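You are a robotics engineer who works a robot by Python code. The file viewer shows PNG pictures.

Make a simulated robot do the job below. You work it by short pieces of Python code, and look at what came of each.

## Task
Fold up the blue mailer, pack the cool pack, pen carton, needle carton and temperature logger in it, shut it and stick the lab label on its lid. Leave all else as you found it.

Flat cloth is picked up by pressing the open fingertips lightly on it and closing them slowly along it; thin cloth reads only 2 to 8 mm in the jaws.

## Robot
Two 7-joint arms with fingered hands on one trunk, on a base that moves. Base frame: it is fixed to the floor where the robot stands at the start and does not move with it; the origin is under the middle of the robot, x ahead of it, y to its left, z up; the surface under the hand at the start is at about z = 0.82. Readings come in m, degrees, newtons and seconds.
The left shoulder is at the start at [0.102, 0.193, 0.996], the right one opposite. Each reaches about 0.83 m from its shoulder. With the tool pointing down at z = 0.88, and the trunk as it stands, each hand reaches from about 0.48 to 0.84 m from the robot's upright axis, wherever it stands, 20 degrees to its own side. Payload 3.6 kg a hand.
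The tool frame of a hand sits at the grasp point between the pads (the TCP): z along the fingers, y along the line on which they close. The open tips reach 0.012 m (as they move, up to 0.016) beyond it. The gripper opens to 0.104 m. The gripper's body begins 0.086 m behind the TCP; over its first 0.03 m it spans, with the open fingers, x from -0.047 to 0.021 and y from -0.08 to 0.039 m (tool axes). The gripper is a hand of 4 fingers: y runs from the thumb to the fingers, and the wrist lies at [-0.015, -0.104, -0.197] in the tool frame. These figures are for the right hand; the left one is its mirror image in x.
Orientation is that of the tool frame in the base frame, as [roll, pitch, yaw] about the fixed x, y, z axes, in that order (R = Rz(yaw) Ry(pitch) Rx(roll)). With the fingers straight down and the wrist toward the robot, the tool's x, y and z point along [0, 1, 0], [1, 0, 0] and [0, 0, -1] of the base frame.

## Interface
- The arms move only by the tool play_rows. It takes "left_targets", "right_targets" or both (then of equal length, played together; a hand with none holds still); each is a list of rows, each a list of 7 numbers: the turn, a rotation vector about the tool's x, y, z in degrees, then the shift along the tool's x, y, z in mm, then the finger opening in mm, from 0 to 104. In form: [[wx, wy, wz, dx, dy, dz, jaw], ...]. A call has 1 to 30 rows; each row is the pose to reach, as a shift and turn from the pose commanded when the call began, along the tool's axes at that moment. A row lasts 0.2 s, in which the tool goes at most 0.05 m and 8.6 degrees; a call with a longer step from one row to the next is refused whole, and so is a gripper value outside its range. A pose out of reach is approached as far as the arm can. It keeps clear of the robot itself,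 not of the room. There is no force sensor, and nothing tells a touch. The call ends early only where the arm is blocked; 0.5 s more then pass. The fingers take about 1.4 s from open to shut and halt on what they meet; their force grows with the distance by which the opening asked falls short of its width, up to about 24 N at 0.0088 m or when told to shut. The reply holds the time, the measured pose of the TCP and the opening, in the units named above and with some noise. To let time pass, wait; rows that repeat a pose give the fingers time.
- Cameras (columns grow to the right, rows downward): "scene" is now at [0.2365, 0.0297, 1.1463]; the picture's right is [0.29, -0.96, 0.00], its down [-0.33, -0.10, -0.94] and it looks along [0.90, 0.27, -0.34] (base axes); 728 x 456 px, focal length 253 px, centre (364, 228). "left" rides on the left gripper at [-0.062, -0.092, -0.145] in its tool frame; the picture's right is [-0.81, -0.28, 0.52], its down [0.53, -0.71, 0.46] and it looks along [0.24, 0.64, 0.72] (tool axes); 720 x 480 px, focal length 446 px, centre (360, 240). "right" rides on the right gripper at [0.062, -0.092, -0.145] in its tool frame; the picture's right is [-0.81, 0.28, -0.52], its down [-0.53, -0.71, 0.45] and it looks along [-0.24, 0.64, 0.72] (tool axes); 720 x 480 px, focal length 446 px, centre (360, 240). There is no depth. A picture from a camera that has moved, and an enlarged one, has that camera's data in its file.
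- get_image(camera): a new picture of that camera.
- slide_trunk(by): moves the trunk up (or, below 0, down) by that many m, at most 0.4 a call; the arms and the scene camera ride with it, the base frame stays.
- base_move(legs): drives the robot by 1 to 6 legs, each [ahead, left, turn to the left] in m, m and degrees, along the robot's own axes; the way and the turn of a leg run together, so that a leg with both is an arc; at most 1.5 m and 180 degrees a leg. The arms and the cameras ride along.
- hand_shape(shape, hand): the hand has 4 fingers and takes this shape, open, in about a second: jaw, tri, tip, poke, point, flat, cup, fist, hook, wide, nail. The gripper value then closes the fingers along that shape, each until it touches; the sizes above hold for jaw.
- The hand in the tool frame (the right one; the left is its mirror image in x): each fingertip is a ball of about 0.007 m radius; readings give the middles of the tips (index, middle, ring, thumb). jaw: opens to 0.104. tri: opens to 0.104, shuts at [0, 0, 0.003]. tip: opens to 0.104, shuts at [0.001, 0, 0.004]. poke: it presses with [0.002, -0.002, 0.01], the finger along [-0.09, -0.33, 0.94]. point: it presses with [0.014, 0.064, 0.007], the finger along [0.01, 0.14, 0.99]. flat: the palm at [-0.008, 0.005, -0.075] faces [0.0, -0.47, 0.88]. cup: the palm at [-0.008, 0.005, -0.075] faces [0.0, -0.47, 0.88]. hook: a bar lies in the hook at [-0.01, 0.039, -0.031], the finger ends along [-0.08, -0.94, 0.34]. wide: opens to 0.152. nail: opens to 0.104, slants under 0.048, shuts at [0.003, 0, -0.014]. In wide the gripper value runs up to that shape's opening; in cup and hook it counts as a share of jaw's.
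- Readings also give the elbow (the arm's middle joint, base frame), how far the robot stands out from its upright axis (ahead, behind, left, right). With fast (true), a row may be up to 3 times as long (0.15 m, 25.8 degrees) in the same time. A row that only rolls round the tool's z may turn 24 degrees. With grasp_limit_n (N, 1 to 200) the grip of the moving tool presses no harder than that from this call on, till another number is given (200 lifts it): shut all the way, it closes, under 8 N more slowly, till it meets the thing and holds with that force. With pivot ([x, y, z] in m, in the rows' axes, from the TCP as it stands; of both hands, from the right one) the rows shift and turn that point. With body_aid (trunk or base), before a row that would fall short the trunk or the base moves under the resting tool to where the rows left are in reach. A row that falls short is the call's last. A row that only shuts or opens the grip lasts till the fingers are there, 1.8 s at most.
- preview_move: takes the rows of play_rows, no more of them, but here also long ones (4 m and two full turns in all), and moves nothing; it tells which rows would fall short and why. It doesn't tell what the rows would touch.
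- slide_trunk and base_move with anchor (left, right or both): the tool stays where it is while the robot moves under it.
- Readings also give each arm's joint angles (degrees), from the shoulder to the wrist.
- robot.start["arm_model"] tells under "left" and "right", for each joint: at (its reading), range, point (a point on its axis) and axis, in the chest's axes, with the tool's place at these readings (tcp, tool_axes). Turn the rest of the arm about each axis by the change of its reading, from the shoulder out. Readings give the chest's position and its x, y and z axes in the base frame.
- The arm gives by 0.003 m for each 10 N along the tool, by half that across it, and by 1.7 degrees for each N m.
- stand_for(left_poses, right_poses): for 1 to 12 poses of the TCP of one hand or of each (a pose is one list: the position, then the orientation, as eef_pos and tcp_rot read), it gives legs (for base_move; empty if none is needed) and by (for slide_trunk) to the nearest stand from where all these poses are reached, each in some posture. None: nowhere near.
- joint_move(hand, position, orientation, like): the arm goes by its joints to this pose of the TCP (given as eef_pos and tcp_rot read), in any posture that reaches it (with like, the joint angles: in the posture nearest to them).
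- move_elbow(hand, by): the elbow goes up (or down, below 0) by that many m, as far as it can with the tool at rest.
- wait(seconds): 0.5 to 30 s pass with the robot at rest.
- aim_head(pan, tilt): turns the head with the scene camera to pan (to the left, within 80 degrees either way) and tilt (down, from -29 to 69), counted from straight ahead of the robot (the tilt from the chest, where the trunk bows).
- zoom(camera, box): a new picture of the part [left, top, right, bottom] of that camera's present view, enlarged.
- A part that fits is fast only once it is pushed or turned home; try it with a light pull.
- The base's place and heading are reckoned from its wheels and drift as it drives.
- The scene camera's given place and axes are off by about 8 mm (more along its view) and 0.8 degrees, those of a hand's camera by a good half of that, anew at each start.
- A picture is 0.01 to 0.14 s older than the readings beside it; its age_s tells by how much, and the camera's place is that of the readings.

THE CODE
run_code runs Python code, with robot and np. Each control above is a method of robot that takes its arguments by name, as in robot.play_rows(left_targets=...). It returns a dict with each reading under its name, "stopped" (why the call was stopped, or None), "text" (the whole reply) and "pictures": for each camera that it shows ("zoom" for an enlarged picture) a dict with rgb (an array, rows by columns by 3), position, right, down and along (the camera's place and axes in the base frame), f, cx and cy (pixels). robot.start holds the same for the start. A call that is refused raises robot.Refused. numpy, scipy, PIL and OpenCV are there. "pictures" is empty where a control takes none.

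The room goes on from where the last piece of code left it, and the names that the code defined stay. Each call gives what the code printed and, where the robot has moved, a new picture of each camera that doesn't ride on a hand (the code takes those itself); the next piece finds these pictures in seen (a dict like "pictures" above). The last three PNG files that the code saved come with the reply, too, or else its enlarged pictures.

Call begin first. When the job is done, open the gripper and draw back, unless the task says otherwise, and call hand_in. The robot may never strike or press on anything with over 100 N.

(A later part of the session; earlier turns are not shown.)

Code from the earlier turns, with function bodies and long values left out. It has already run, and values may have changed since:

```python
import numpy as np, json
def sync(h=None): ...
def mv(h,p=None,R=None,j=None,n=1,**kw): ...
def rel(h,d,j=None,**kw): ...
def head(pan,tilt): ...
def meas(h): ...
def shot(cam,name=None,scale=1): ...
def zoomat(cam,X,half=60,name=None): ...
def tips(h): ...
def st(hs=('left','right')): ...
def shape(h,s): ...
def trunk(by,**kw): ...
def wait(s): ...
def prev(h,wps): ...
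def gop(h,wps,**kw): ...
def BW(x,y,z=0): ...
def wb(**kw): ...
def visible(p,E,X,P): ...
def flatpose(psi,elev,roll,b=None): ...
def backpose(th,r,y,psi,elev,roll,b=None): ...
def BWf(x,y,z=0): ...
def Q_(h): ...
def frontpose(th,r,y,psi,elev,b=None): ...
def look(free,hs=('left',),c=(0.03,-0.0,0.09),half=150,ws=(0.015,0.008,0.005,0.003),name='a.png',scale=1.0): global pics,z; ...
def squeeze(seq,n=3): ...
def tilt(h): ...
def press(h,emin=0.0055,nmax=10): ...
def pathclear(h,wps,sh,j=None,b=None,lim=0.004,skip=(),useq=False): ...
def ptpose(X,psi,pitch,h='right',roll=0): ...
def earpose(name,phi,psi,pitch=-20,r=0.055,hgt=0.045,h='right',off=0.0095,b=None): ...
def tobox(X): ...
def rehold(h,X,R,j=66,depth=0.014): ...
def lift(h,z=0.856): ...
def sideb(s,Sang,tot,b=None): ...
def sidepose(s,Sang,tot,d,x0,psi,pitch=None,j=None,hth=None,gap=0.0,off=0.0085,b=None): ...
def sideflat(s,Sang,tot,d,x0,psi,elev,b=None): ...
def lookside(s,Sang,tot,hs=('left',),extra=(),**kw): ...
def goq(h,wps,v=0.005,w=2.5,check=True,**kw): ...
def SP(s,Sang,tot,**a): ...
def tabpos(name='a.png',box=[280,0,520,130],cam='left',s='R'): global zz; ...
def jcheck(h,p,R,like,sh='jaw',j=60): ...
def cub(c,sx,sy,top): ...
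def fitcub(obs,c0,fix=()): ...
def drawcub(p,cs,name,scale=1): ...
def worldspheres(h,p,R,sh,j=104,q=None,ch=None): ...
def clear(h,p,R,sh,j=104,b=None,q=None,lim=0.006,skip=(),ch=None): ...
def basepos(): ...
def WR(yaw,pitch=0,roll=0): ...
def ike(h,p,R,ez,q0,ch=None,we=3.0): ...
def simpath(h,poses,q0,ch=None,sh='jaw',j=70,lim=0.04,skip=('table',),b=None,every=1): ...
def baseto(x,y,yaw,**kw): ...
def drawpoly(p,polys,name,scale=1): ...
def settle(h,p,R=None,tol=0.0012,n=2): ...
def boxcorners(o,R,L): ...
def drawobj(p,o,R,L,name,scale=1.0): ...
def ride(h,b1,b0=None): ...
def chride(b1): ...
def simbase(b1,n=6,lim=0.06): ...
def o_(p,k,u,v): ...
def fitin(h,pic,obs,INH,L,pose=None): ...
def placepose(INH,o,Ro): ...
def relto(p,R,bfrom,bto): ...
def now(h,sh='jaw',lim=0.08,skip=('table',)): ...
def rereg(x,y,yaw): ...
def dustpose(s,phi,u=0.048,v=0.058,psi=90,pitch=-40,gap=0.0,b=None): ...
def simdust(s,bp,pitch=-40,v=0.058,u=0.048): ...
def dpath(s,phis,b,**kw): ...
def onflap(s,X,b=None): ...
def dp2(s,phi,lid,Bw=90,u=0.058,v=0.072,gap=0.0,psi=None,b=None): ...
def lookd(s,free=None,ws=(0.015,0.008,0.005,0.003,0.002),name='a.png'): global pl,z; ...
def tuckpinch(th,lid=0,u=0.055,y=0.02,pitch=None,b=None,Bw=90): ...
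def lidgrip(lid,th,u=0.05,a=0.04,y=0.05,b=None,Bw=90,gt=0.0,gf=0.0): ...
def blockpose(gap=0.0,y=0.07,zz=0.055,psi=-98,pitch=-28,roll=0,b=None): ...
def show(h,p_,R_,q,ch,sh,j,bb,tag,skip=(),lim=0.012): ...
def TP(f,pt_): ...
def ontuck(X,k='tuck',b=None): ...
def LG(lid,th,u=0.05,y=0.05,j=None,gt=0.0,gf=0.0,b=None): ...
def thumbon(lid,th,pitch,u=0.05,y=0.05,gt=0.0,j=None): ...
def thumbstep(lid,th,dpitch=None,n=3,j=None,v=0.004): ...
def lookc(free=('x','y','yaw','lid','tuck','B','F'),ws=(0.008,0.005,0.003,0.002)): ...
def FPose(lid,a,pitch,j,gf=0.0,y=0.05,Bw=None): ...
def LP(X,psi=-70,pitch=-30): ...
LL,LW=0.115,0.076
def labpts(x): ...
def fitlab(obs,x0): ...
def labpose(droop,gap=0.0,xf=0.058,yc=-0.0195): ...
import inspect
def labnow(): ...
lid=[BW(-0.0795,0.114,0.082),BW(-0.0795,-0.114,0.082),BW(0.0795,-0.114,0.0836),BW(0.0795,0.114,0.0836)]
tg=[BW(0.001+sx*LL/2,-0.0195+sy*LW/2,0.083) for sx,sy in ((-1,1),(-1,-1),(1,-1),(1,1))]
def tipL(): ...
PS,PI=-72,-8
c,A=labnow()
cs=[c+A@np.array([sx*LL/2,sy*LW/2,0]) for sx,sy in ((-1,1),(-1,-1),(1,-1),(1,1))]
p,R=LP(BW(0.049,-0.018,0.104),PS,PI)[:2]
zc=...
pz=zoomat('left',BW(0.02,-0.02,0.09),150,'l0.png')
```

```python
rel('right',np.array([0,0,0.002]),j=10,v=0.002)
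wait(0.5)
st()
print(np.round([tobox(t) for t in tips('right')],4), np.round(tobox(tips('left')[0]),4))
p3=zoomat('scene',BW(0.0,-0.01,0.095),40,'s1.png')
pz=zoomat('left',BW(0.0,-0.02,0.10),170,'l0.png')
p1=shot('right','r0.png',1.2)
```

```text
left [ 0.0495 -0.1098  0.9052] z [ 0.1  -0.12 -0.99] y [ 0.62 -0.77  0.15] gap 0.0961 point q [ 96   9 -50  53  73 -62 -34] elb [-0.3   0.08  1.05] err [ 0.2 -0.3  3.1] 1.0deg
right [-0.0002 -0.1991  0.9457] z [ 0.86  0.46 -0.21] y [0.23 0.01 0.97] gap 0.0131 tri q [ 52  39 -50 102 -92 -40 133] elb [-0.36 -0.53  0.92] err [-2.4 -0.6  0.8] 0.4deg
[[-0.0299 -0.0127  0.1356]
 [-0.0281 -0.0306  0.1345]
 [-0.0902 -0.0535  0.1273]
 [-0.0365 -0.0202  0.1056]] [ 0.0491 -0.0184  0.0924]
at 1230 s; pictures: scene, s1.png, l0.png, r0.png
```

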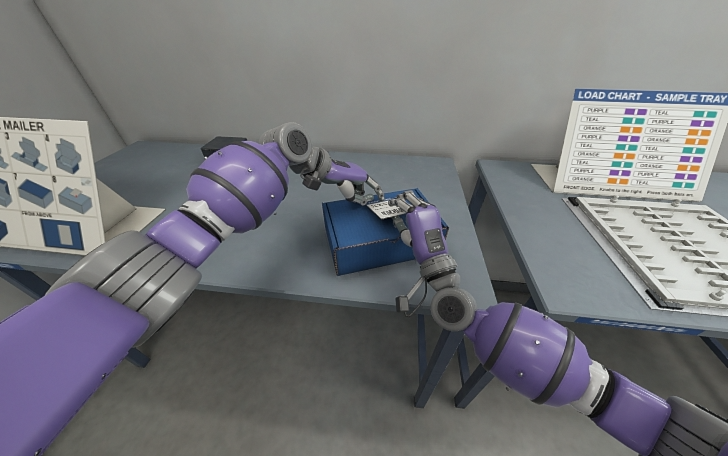

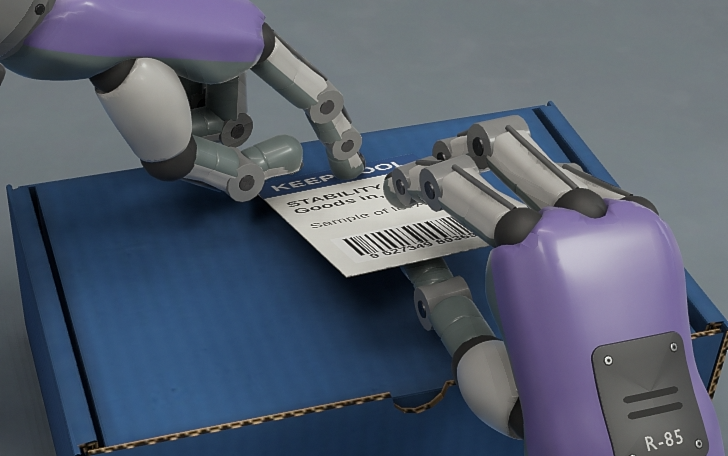

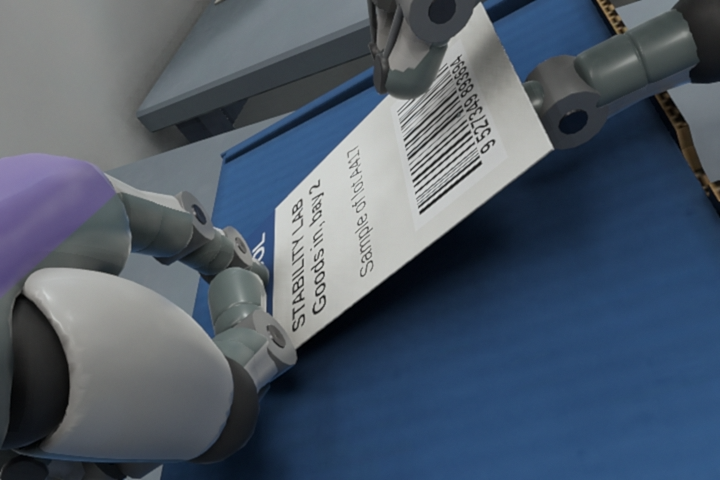

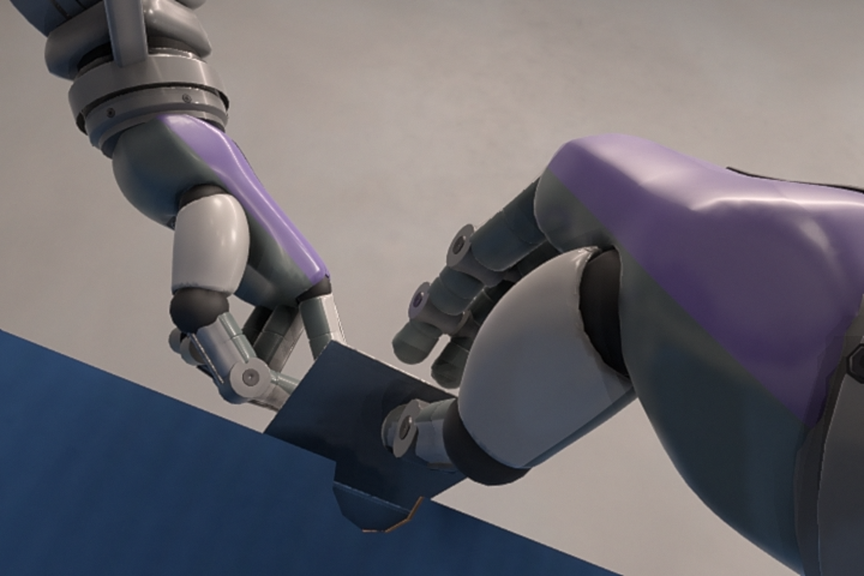

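```python
ex=BW(1,0,0)-BW(0,0,0); ey=BW(0,1,0)-BW(0,0,0); ez=np.array([0,0,1.])
rel('left',-0.001*ez,v=0.002)
rel('right',-0.012*ex,v=0.002)
print(np.round(tobox(tips('right')[3]),4), np.round(tobox(tips('left')[0]),4))
p3=zoomat('scene',BW(0.0,-0.01,0.095),40,'s0.png')
pz=zoomat('left',BW(0.0,-0.02,0.10),170,'l0.png')
drawpoly(pz,[tg],'l0.png',1.2)
```

```text
[-0.0476 -0.0203  0.1068] [ 0.0495 -0.0185  0.0913]
at 1232 s; pictures: scene, s0.png, l0.png
```

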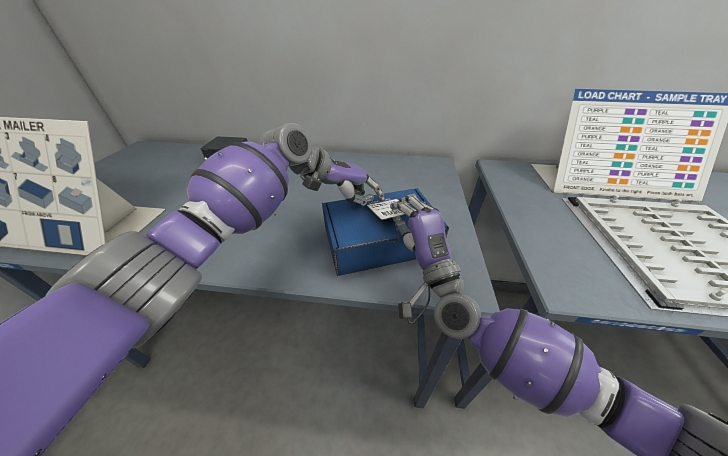

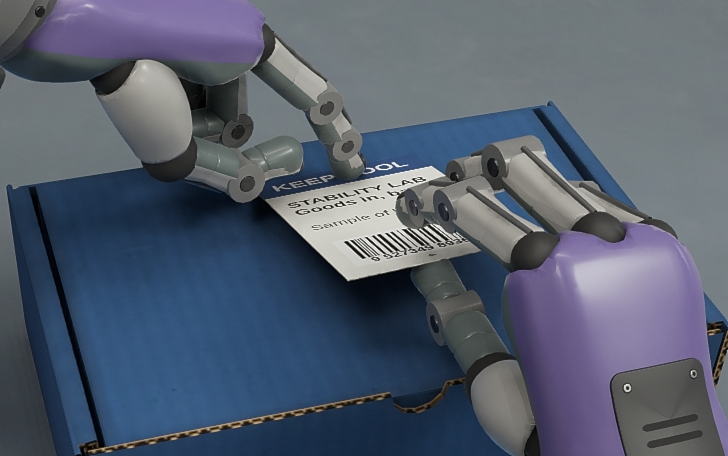

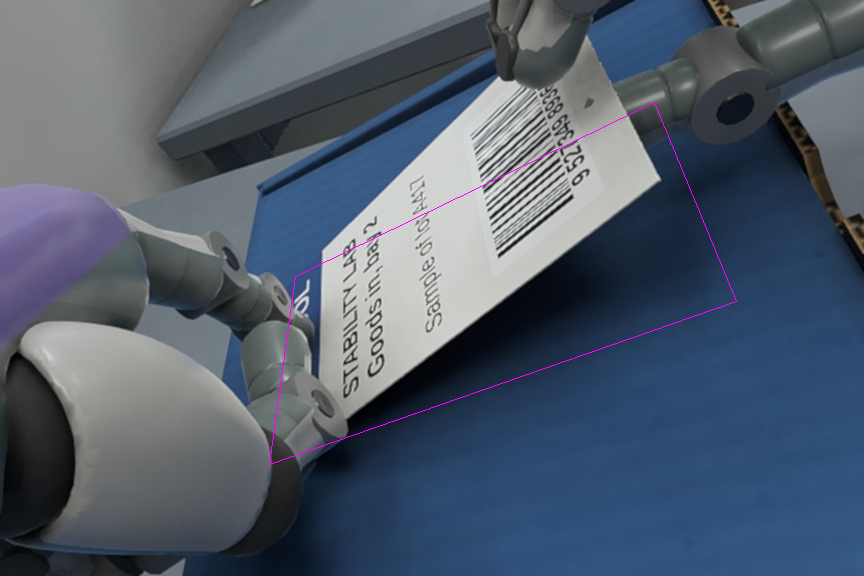

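```python
rel('right',-0.010*ex-0.002*ez,v=0.0015)
rel('right',-0.012*ex,v=0.002)
wait(0.5)
print(np.round(tobox(tips('right')[3]),4), np.round(tobox(tips('left')[0]),4))
st()
p3=zoomat('scene',BW(0.0,-0.01,0.095),40,'s0.png')
pz=zoomat('left',BW(0.0,-0.02,0.10),170,'l0.png')
drawpoly(pz,[tg],'l0.png',1.2)
```

```text
[-0.0677 -0.0206  0.1076] [ 0.0494 -0.0166  0.0894]
left [ 0.0502 -0.1084  0.9023] z [ 0.1  -0.12 -0.99] y [ 0.62 -0.77  0.15] gap 0.0961 point q [ 96   9 -50  53  73 -62 -34] elb [-0.3   0.08  1.04] err [0.9 1.1 1.2] 0.7deg
right [-0.0303 -0.2111  0.9427] z [ 0.86  0.46 -0.21] y [0.23 0.01 0.97] gap 0.0089 tri q [ 47  42 -49 108 -91 -43 131] elb [-0.39 -0.55  0.92] err [-0.6 -0.6 -0.2] 0.3deg
at 1236 s; pictures: scene, s0.png, l0.png
```

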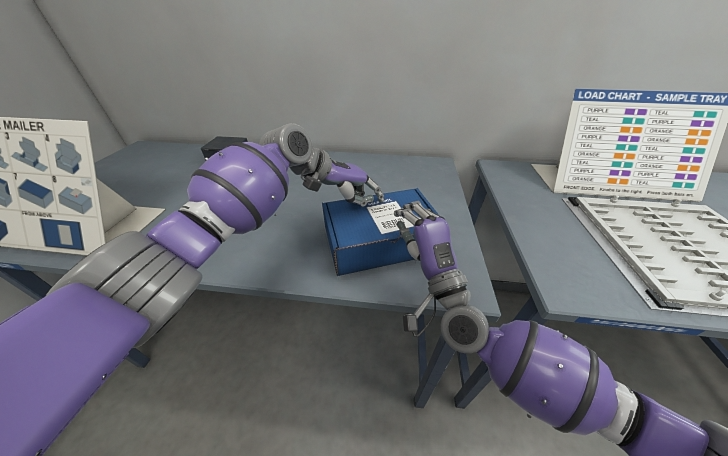

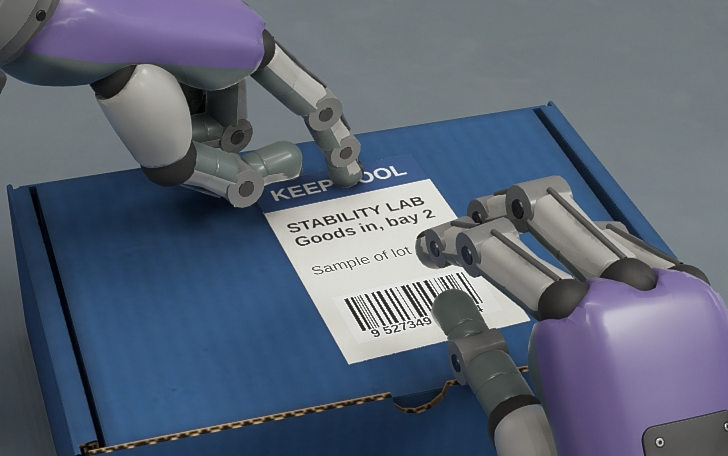

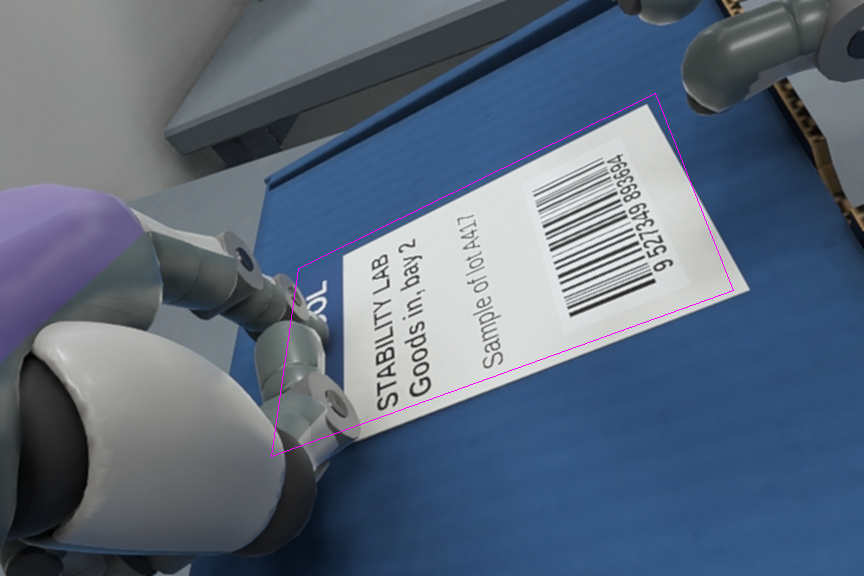

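```python
rel('right',-0.01*ex+0.03*ez,v=0.015)
rel('right',-0.03*ex-0.05*ey+0.05*ez,j=40,v=0.025)
st()
for i in range(4):
    rel('left',-0.0015*ez,v=0.002)
    print(np.round(tobox(tips('left')[0]),4))
wait(1.0)
st()
p,R=LP(BW(0.049,-0.018,0.13),PS,PI)[:2]
mv('left',p,R,v=0.012)
p3=zoomat('scene',BW(0.0,-0.0,0.085),55,'s0.png')
drawpoly(p3,[tg,lid],'s0.png',1.5)
```

```text
left [ 0.0498 -0.1081  0.9019] z [ 0.09 -0.11 -0.99] y [ 0.62 -0.77  0.15] gap 0.0961 point q [ 96   9 -50  53  73 -62 -34] elb [-0.3   0.08  1.04] err [0.5 1.4 0.8] 0.6deg
right [-0.0521 -0.2714  1.0243] z [ 0.86  0.46 -0.22] y [0.24 0.01 0.97] gap 0.0363 tri q [ 43  58 -40 125 -76 -42 125] elb [-0.4  -0.61  0.98] err [-2.6 -0.   1.4] 0.5deg
[ 0.049  -0.0188  0.0888]
[ 0.0487 -0.0189  0.0889]
[ 0.05   -0.0177  0.0883]
[ 0.049  -0.0189  0.0884]
left [ 0.0498 -0.1091  0.8997] z [ 0.1  -0.12 -0.99] y [ 0.62 -0.77  0.16] gap 0.0 point q [ 96   9 -49  53  73 -62 -35] elb [-0.3   0.09  1.04] err [0.5 0.4 4.6] 1.3deg
right [-0.0523 -0.2712  1.0243] z [ 0.86  0.45 -0.21] y [0.23 0.01 0.97] gap 0.0369 tri q [ 43  58 -40 125 -76 -42 125] elb [-0.4  -0.61  0.98] err [-2.8  0.2  1.4] 0.3deg
at 1243 s; pictures: scene, s0.png
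```

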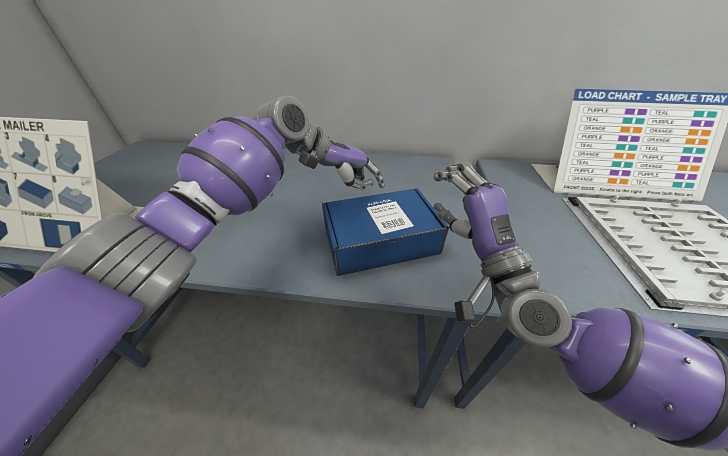

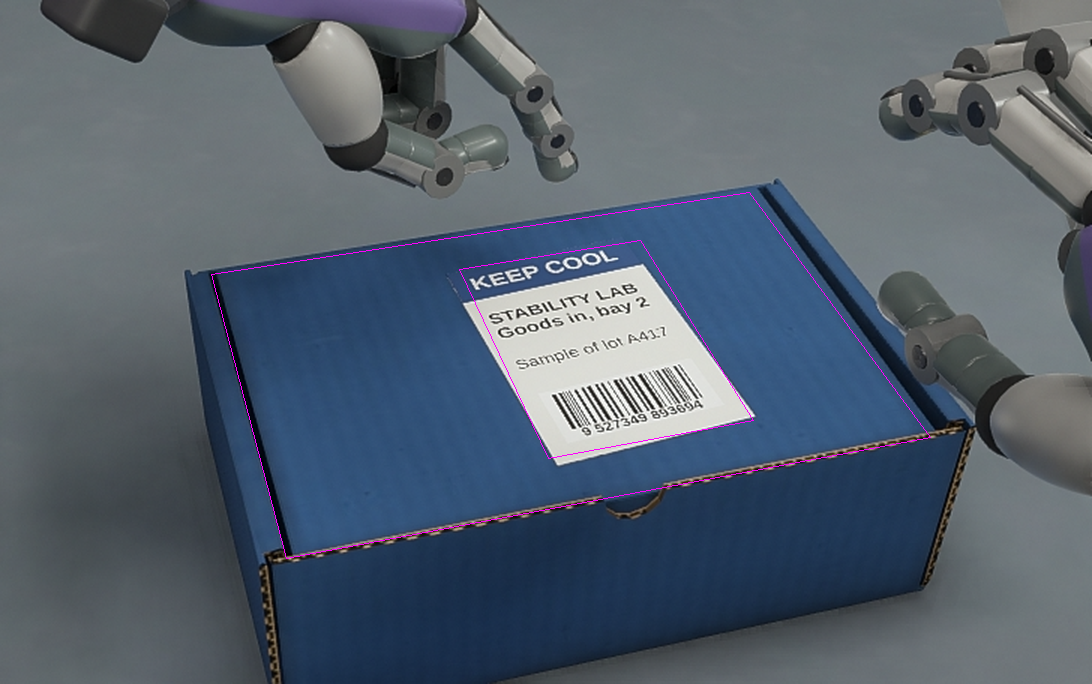

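```python
pr,Rr=meas('right')[:2]
tgt=pr-0.07*ey+0.02*ez
print(prev('right',[(tgt,Rr,None)]))
rel('right',-0.07*ey+0.02*ez,v=0.025)
def dab(x,y,ps=PS,pi=PI,zc=0.0815,hold=1.0):
    p,R=LP(BW(x,y,0.106),ps,pi)[:2]
    gop('left',[(p,R,None)],v=0.02,w=4)
    p,R=LP(BW(x,y,0.092),ps,pi)[:2]
    mv('left',p,R,v=0.007)
    p,R=LP(BW(x,y,zc),ps,pi)[:2]
    mv('left',p,R,v=0.003)
    wait(hold)
    t=tobox(tips('left')[0]); print((x,y),'tip',np.round(t,4),'past',round((t[2]-zc)*1000,1))
    p,R=LP(BW(x,y,0.106),ps,pi)[:2]
    mv('left',p,R,v=0.008)
dab(0.0,-0.018,zc=0.080,hold=1.5)
st()
p3=zoomat('scene',BW(0.0,-0.0,0.085),55,'s0.png')
drawpoly(p3,[tg,lid],'s0.png',1.5)
```

```text
[3 rows] every row is in reach
(0.0, -0.018) tip [ 0.0011 -0.0185  0.0855] past 5.5
left [ 0.0042 -0.1263  0.9201] z [ 0.09 -0.11 -0.99] y [ 0.62 -0.77  0.14] gap 0.0959 point q [ 93  16 -52  73  69 -65 -20] elb [-0.32  0.12  1.03] err [-0.2 -0.3  1. ] 0.4deg
right [-0.0272 -0.3372  1.0439] z [ 0.86  0.45 -0.21] y [0.23 0.01 0.97] gap 0.0369 tri q [ 41  69 -34 121 -79 -41 142] elb [-0.41 -0.65  1.03] err [-2.4 -0.3  1. ] 0.3deg
at 1249 s; pictures: scene, s0.png
```

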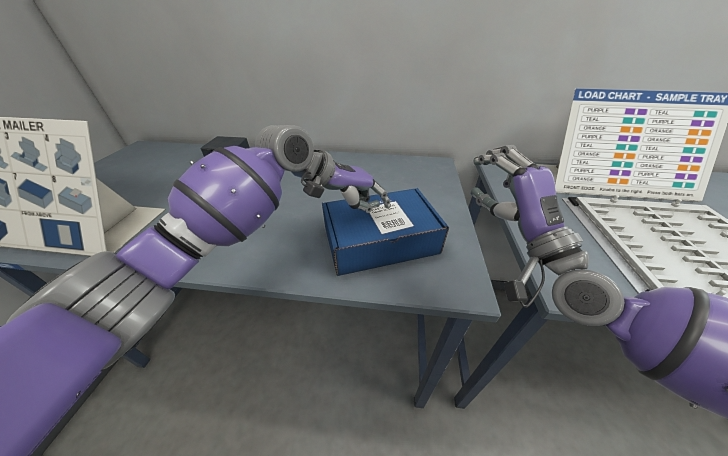

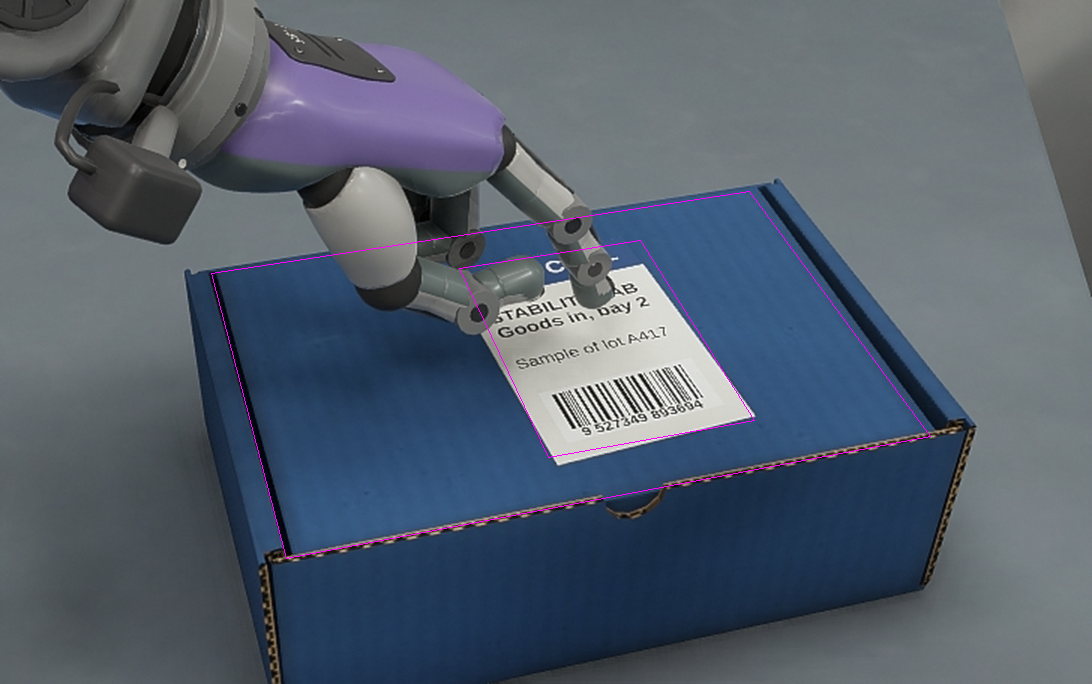

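```python
def dab(x,y,ps=PS,pi=PI,past=0.005,hold=0.8,zmin=0.074):
    p,R=LP(BW(x,y,0.106),ps,pi)[:2]
    gop('left',[(p,R,None)],v=0.02,w=4)
    p,R=LP(BW(x,y,0.092),ps,pi)[:2]
    mv('left',p,R,v=0.007)
    zc=0.084
    while True:
        p,R=LP(BW(x,y,zc),ps,pi)[:2]
        mv('left',p,R,v=0.003)
        t=tobox(tips('left')[0])
        if t[2]-zc>=past or zc<=zmin: break
        zc-=0.002
    wait(hold)
    t=tobox(tips('left')[0]); print((x,y),'tip',np.round(t,4),'past',round((t[2]-zc)*1000,1))
    p,R=LP(BW(x,y,0.106),ps,pi)[:2]
    mv('left',p,R,v=0.008)
for xy in ((0.045,0.012),(0.045,-0.042),(0.0,-0.044),(0.0,0.010)):
    dab(*xy)
st()
p3=zoomat('scene',BW(0.0,-0.0,0.085),55,'s0.png')
drawpoly(p3,[tg,lid],'s0.png',1.5)
```

```text
(0.045, 0.012) tip [0.0472 0.0126 0.088 ] past 6.0
(0.045, -0.042) tip [ 0.0466 -0.0431  0.0869] past 4.9
(0.0, -0.044) tip [ 0.0015 -0.0434  0.0867] past 4.7
(0.0, 0.01) tip [0.0025 0.0096 0.0866] past 6.6
left [-0.0057 -0.0988  0.9205] z [ 0.09 -0.11 -0.99] y [ 0.62 -0.77  0.14] gap 0.0 point q [ 92  20 -52  77  72 -66 -20] elb [-0.33  0.14  1.02] err [-0.3  1.   1.4] 0.5deg
right [-0.0272 -0.3368  1.0431] z [ 0.86  0.46 -0.21] y [0.23 0.01 0.97] gap 0.0369 tri q [ 41  70 -34 121 -79 -41 142] elb [-0.42 -0.65  1.03] err [-2.4  0.1  0.2] 0.3deg
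at 1271 s; pictures: scene, s0.png
```

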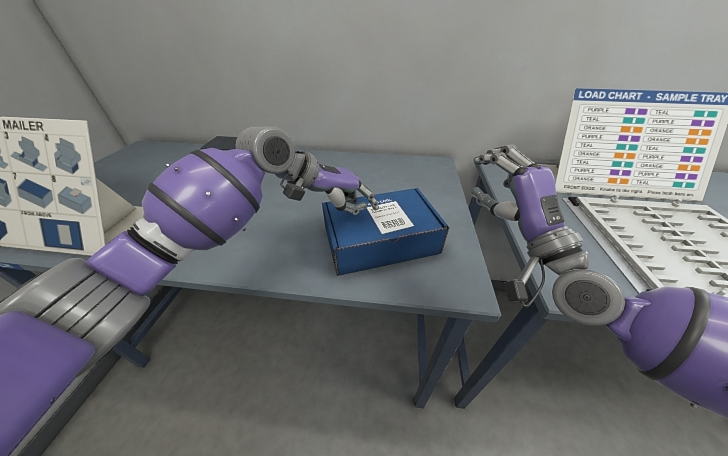

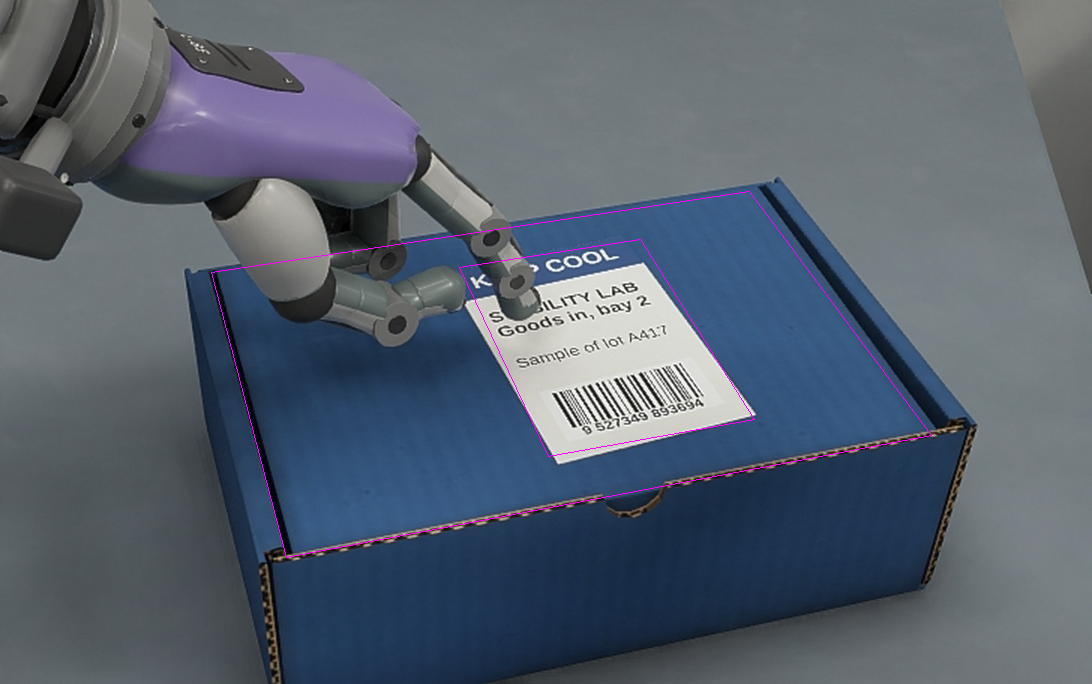

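```python
for xy in ((-0.046,0.007),(-0.046,-0.02),(-0.046,-0.047),(-0.022,-0.019),(0.023,-0.017)):
    dab(*xy)
p,R=LP(BW(0.02,0.03,0.15),PS,PI)[:2]
gop('left',[(p,R,None)],v=0.02,w=4)
st()
p3=zoomat('scene',BW(0.0,-0.0,0.085),55,'s0.png')
drawpoly(p3,[tg,lid],'s0.png',1.5)
pz=zoomat('left',BW(0.0,-0.02,0.083),170,'l0.png')
```

```text
(-0.046, 0.007) tip [-0.0451  0.0077  0.0846] past 4.6
(-0.046, -0.02) tip [-0.0456 -0.0204  0.0862] past 6.2
(-0.046, -0.047) tip [-0.0433 -0.047   0.0843] past 6.3
(-0.022, -0.019) tip [-0.0197 -0.0179  0.0871] past 5.1
(0.023, -0.017) tip [ 0.025  -0.0185  0.0864] past 6.4
left [ 0.0057 -0.0709  0.9622] z [ 0.09 -0.11 -0.99] y [ 0.62 -0.77  0.14] gap 0.0958 point q [ 97  21 -48  73  75 -70 -23] elb [-0.32  0.15  1.05] err [-0.6  3.1 -0.9] 0.4deg
right [-0.0264 -0.3374  1.0443] z [ 0.86  0.46 -0.21] y [0.23 0.01 0.97] gap 0.0369 tri q [ 41  69 -34 121 -79 -41 143] elb [-0.41 -0.65  1.03] err [-1.6 -0.5  1.4] 0.3deg
at 1301 s; pictures: scene, s0.png, l0.png
```

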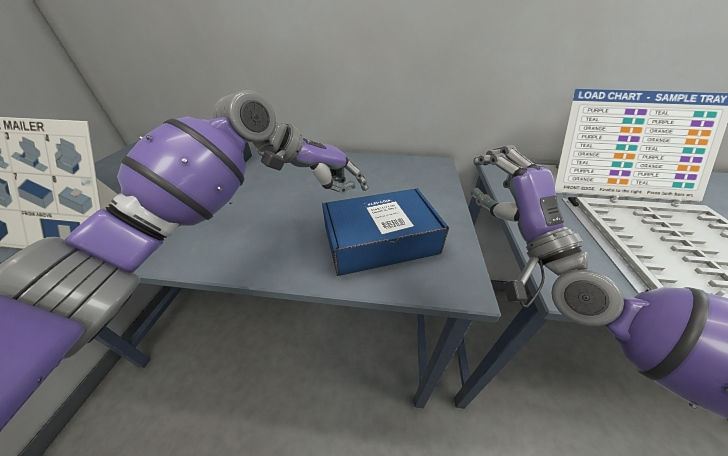

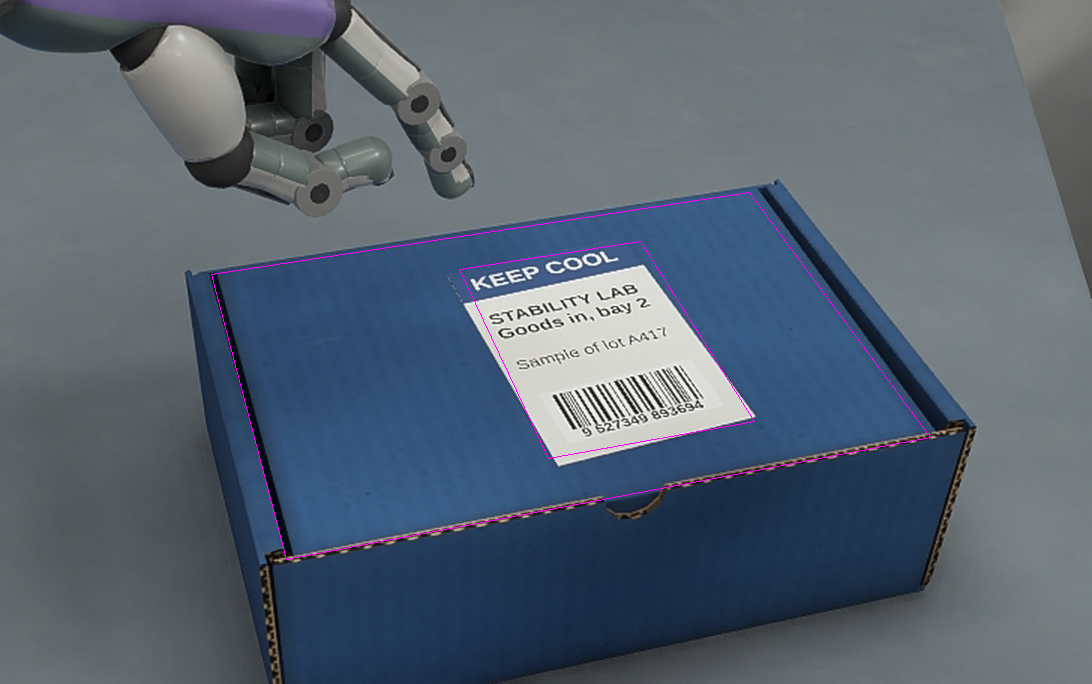

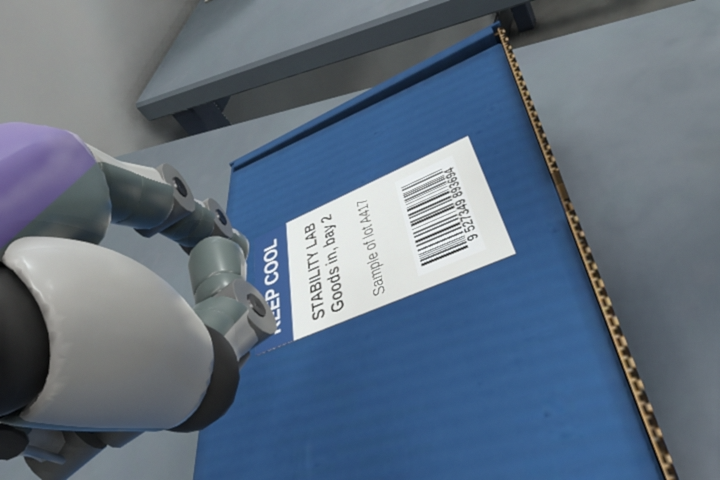

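```python
pa=zoomat('scene',BW(0.0,-0.0,0.085),55,'tmp.png')
def rub(x,y,dx,dy,zc=0.0865):
    gop('left',[(*LP(BW(x,y,0.106),PS,PI)[:2],None)],v=0.02,w=4)
    mv('left',*LP(BW(x,y,0.092),PS,PI)[:2],v=0.007)
    mv('left',*LP(BW(x,y,zc),PS,PI)[:2],v=0.003)
    print(np.round(tobox(tips('left')[0]),4))
    mv('left',*LP(BW(x+dx,y+dy,zc),PS,PI)[:2],v=0.002)
    print(np.round(tobox(tips('left')[0]),4))
    mv('left',*LP(BW(x+dx,y+dy,0.106),PS,PI)[:2],v=0.008)
rub(0.035,-0.035,0,0.016,zc=0.0855)
gop('left',[(*LP(BW(0.02,0.03,0.15),PS,PI)[:2],None)],v=0.02,w=4)
pb=zoomat('scene',BW(0.0,-0.0,0.085),55,'tmp.png')
from PIL import Image
a=pa['rgb'].astype(float).mean(2); b=pb['rgb'].astype(float).mean(2)
Image.fromarray(np.dstack([a,b,b]).astype(np.uint8)).resize((1092,684)).save('d.png')
drawpoly(pb,[tg,lid],'s0.png',1.5)
```

```text
[ 0.0369 -0.0343  0.0887]
[ 0.0371 -0.0199  0.0887]
at 1309 s; pictures: scene, tmp.png, d.png, s0.png
```

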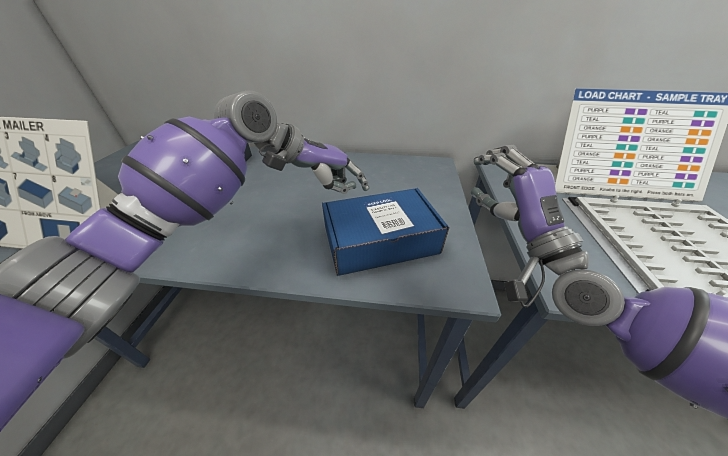

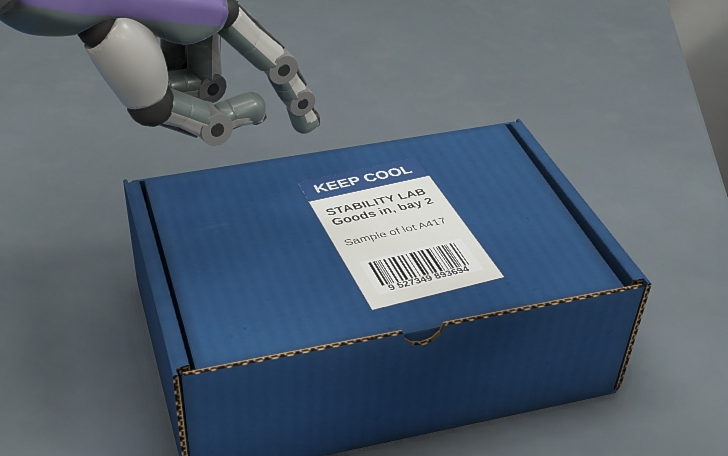

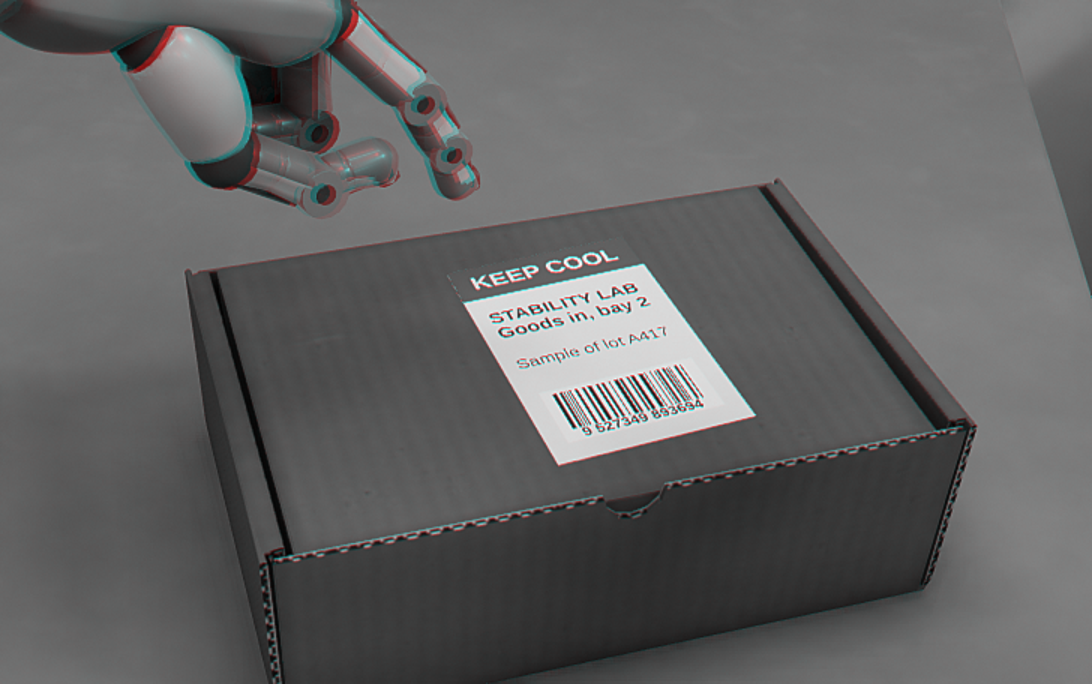

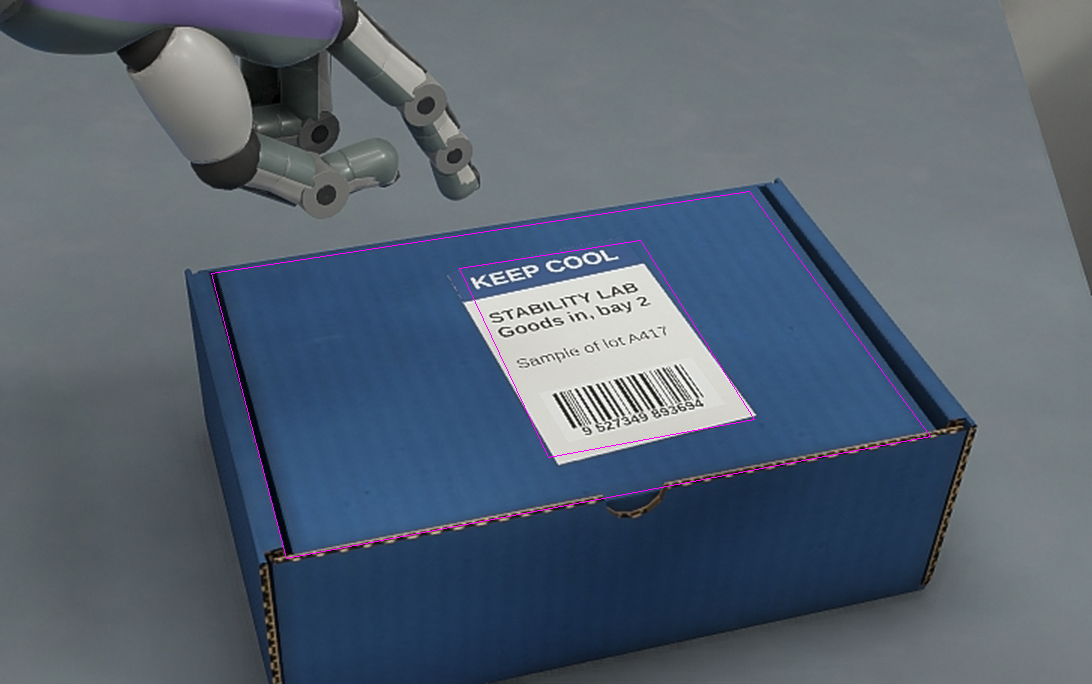

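```python
for xy in ((0.023,0.011),(0.023,-0.043),(-0.023,-0.046),(-0.023,0.008)):
    dab(*xy)
dab(0.0,-0.018,past=0.0075,hold=1.5)
gop('left',[(*LP(BW(0.02,0.03,0.15),PS,PI)[:2],None)],v=0.02,w=4)
st()
pb=zoomat('scene',BW(0.0,-0.0,0.085),55,'s0.png')
drawpoly(pb,[tg,lid],'s0.png',1.5)
```

```text
(0.023, 0.011) tip [0.0233 0.011  0.0876] past 7.6
(0.023, -0.043) tip [ 0.0249 -0.0436  0.088 ] past 6.0
(-0.023, -0.046) tip [-0.0206 -0.0463  0.0858] past 5.8
(-0.023, 0.008) tip [-0.0213  0.0078  0.0852] past 5.2
(0.0, -0.018) tip [ 0.0024 -0.0188  0.0854] past 7.4
left [ 0.0056 -0.0712  0.9632] z [ 0.09 -0.11 -0.99] y [ 0.62 -0.77  0.14] gap 0.0 point q [ 97  21 -49  73  76 -70 -23] elb [-0.32  0.15  1.05] err [-0.6  2.8  0.1] 0.5deg
right [-0.0266 -0.3375  1.0432] z [ 0.86  0.46 -0.21] y [0.23 0.01 0.97] gap 0.0369 tri q [ 41  69 -34 121 -79 -41 142] elb [-0.42 -0.65  1.03] err [-1.7 -0.6  0.3] 0.4deg
at 1340 s; pictures: scene, s0.png
```

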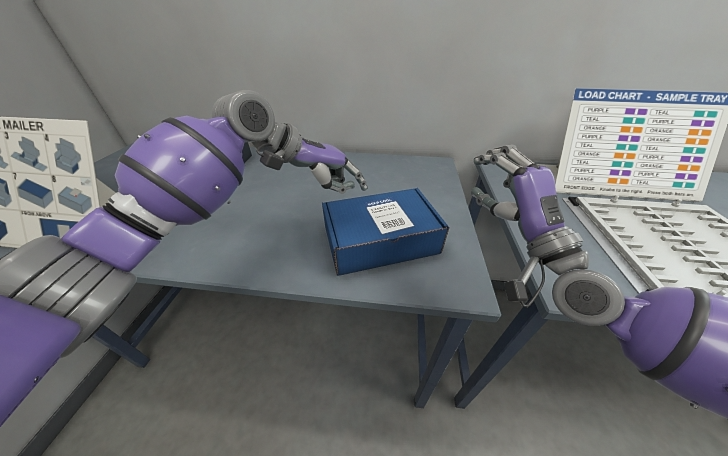

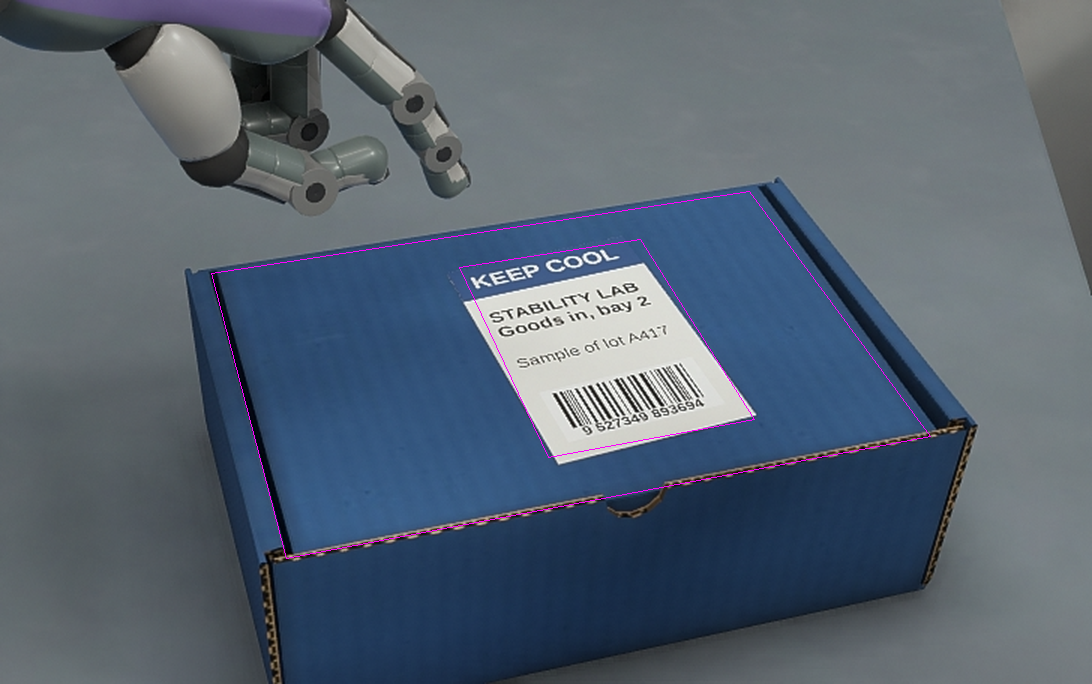

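```python
w=[LP(BW(0.02,0.08,0.20),-66,-20),LP(BW(0.0,0.16,0.24),-55,-35)]
wp=[(a[0],a[1],None) for a in w]
print(prev('left',wp))
gop('left',wp,v=0.025,w=5)
shape('left','jaw'); shape('right','jaw')
st()
print(basepos())
print({k:v for k,v in robot.start.items() if 'base' in k})
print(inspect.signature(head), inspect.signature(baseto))
p3=shot('scene','s0.png',1.5)
```

```text
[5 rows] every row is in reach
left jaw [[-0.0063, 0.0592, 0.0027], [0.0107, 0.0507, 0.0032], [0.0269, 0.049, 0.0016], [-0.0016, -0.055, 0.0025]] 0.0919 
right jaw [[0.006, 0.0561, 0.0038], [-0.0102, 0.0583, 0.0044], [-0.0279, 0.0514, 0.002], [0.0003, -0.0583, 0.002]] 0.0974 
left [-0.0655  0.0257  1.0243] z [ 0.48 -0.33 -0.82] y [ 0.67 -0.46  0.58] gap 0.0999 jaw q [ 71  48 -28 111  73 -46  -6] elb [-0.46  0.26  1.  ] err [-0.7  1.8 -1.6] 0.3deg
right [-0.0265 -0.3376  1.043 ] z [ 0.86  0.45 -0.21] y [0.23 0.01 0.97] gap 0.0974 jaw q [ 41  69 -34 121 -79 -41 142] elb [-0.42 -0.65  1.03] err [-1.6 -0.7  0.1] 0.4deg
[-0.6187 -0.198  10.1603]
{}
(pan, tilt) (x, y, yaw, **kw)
at 1344 s; pictures: scene, s0.png
```

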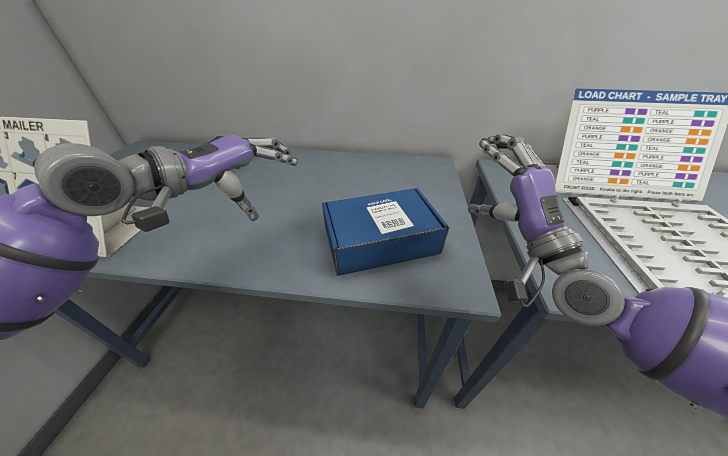

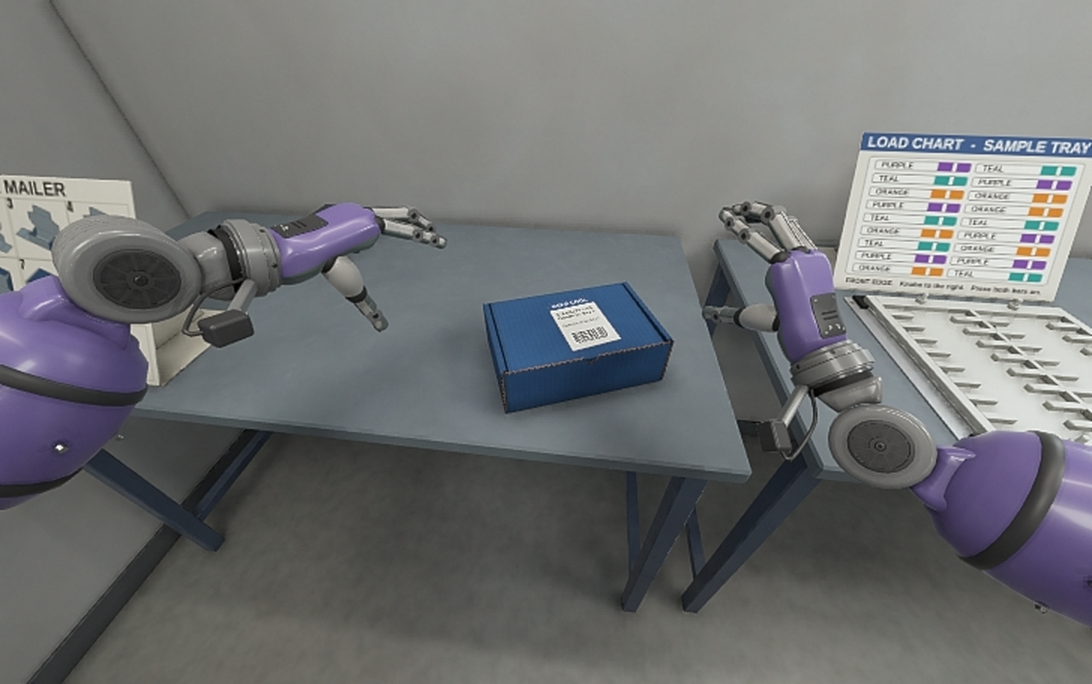

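```python
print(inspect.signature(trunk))
r=robot.slide_trunk(by=0.12); print(r['stopped']); sync(); 
wait(3)
st()
head(15,40)
Image.fromarray(robot.start['pictures']['scene']['rgb']).resize((1092,684)).save('start.png')
p3=shot('scene','s0.png',1.5)
pb=zoomat('scene',BW(0.0,-0.0,0.07),55,'s1.png')
```

```text
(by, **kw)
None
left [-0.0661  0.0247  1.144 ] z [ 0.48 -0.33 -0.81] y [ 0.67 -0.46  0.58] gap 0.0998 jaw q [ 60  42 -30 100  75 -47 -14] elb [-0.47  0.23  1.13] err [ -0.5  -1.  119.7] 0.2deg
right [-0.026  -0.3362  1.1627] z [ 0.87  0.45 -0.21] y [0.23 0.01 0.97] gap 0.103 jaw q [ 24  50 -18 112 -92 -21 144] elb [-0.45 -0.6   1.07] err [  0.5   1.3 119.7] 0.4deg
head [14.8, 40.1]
at 1350 s; pictures: scene, start.png, s0.png, s1.png
```

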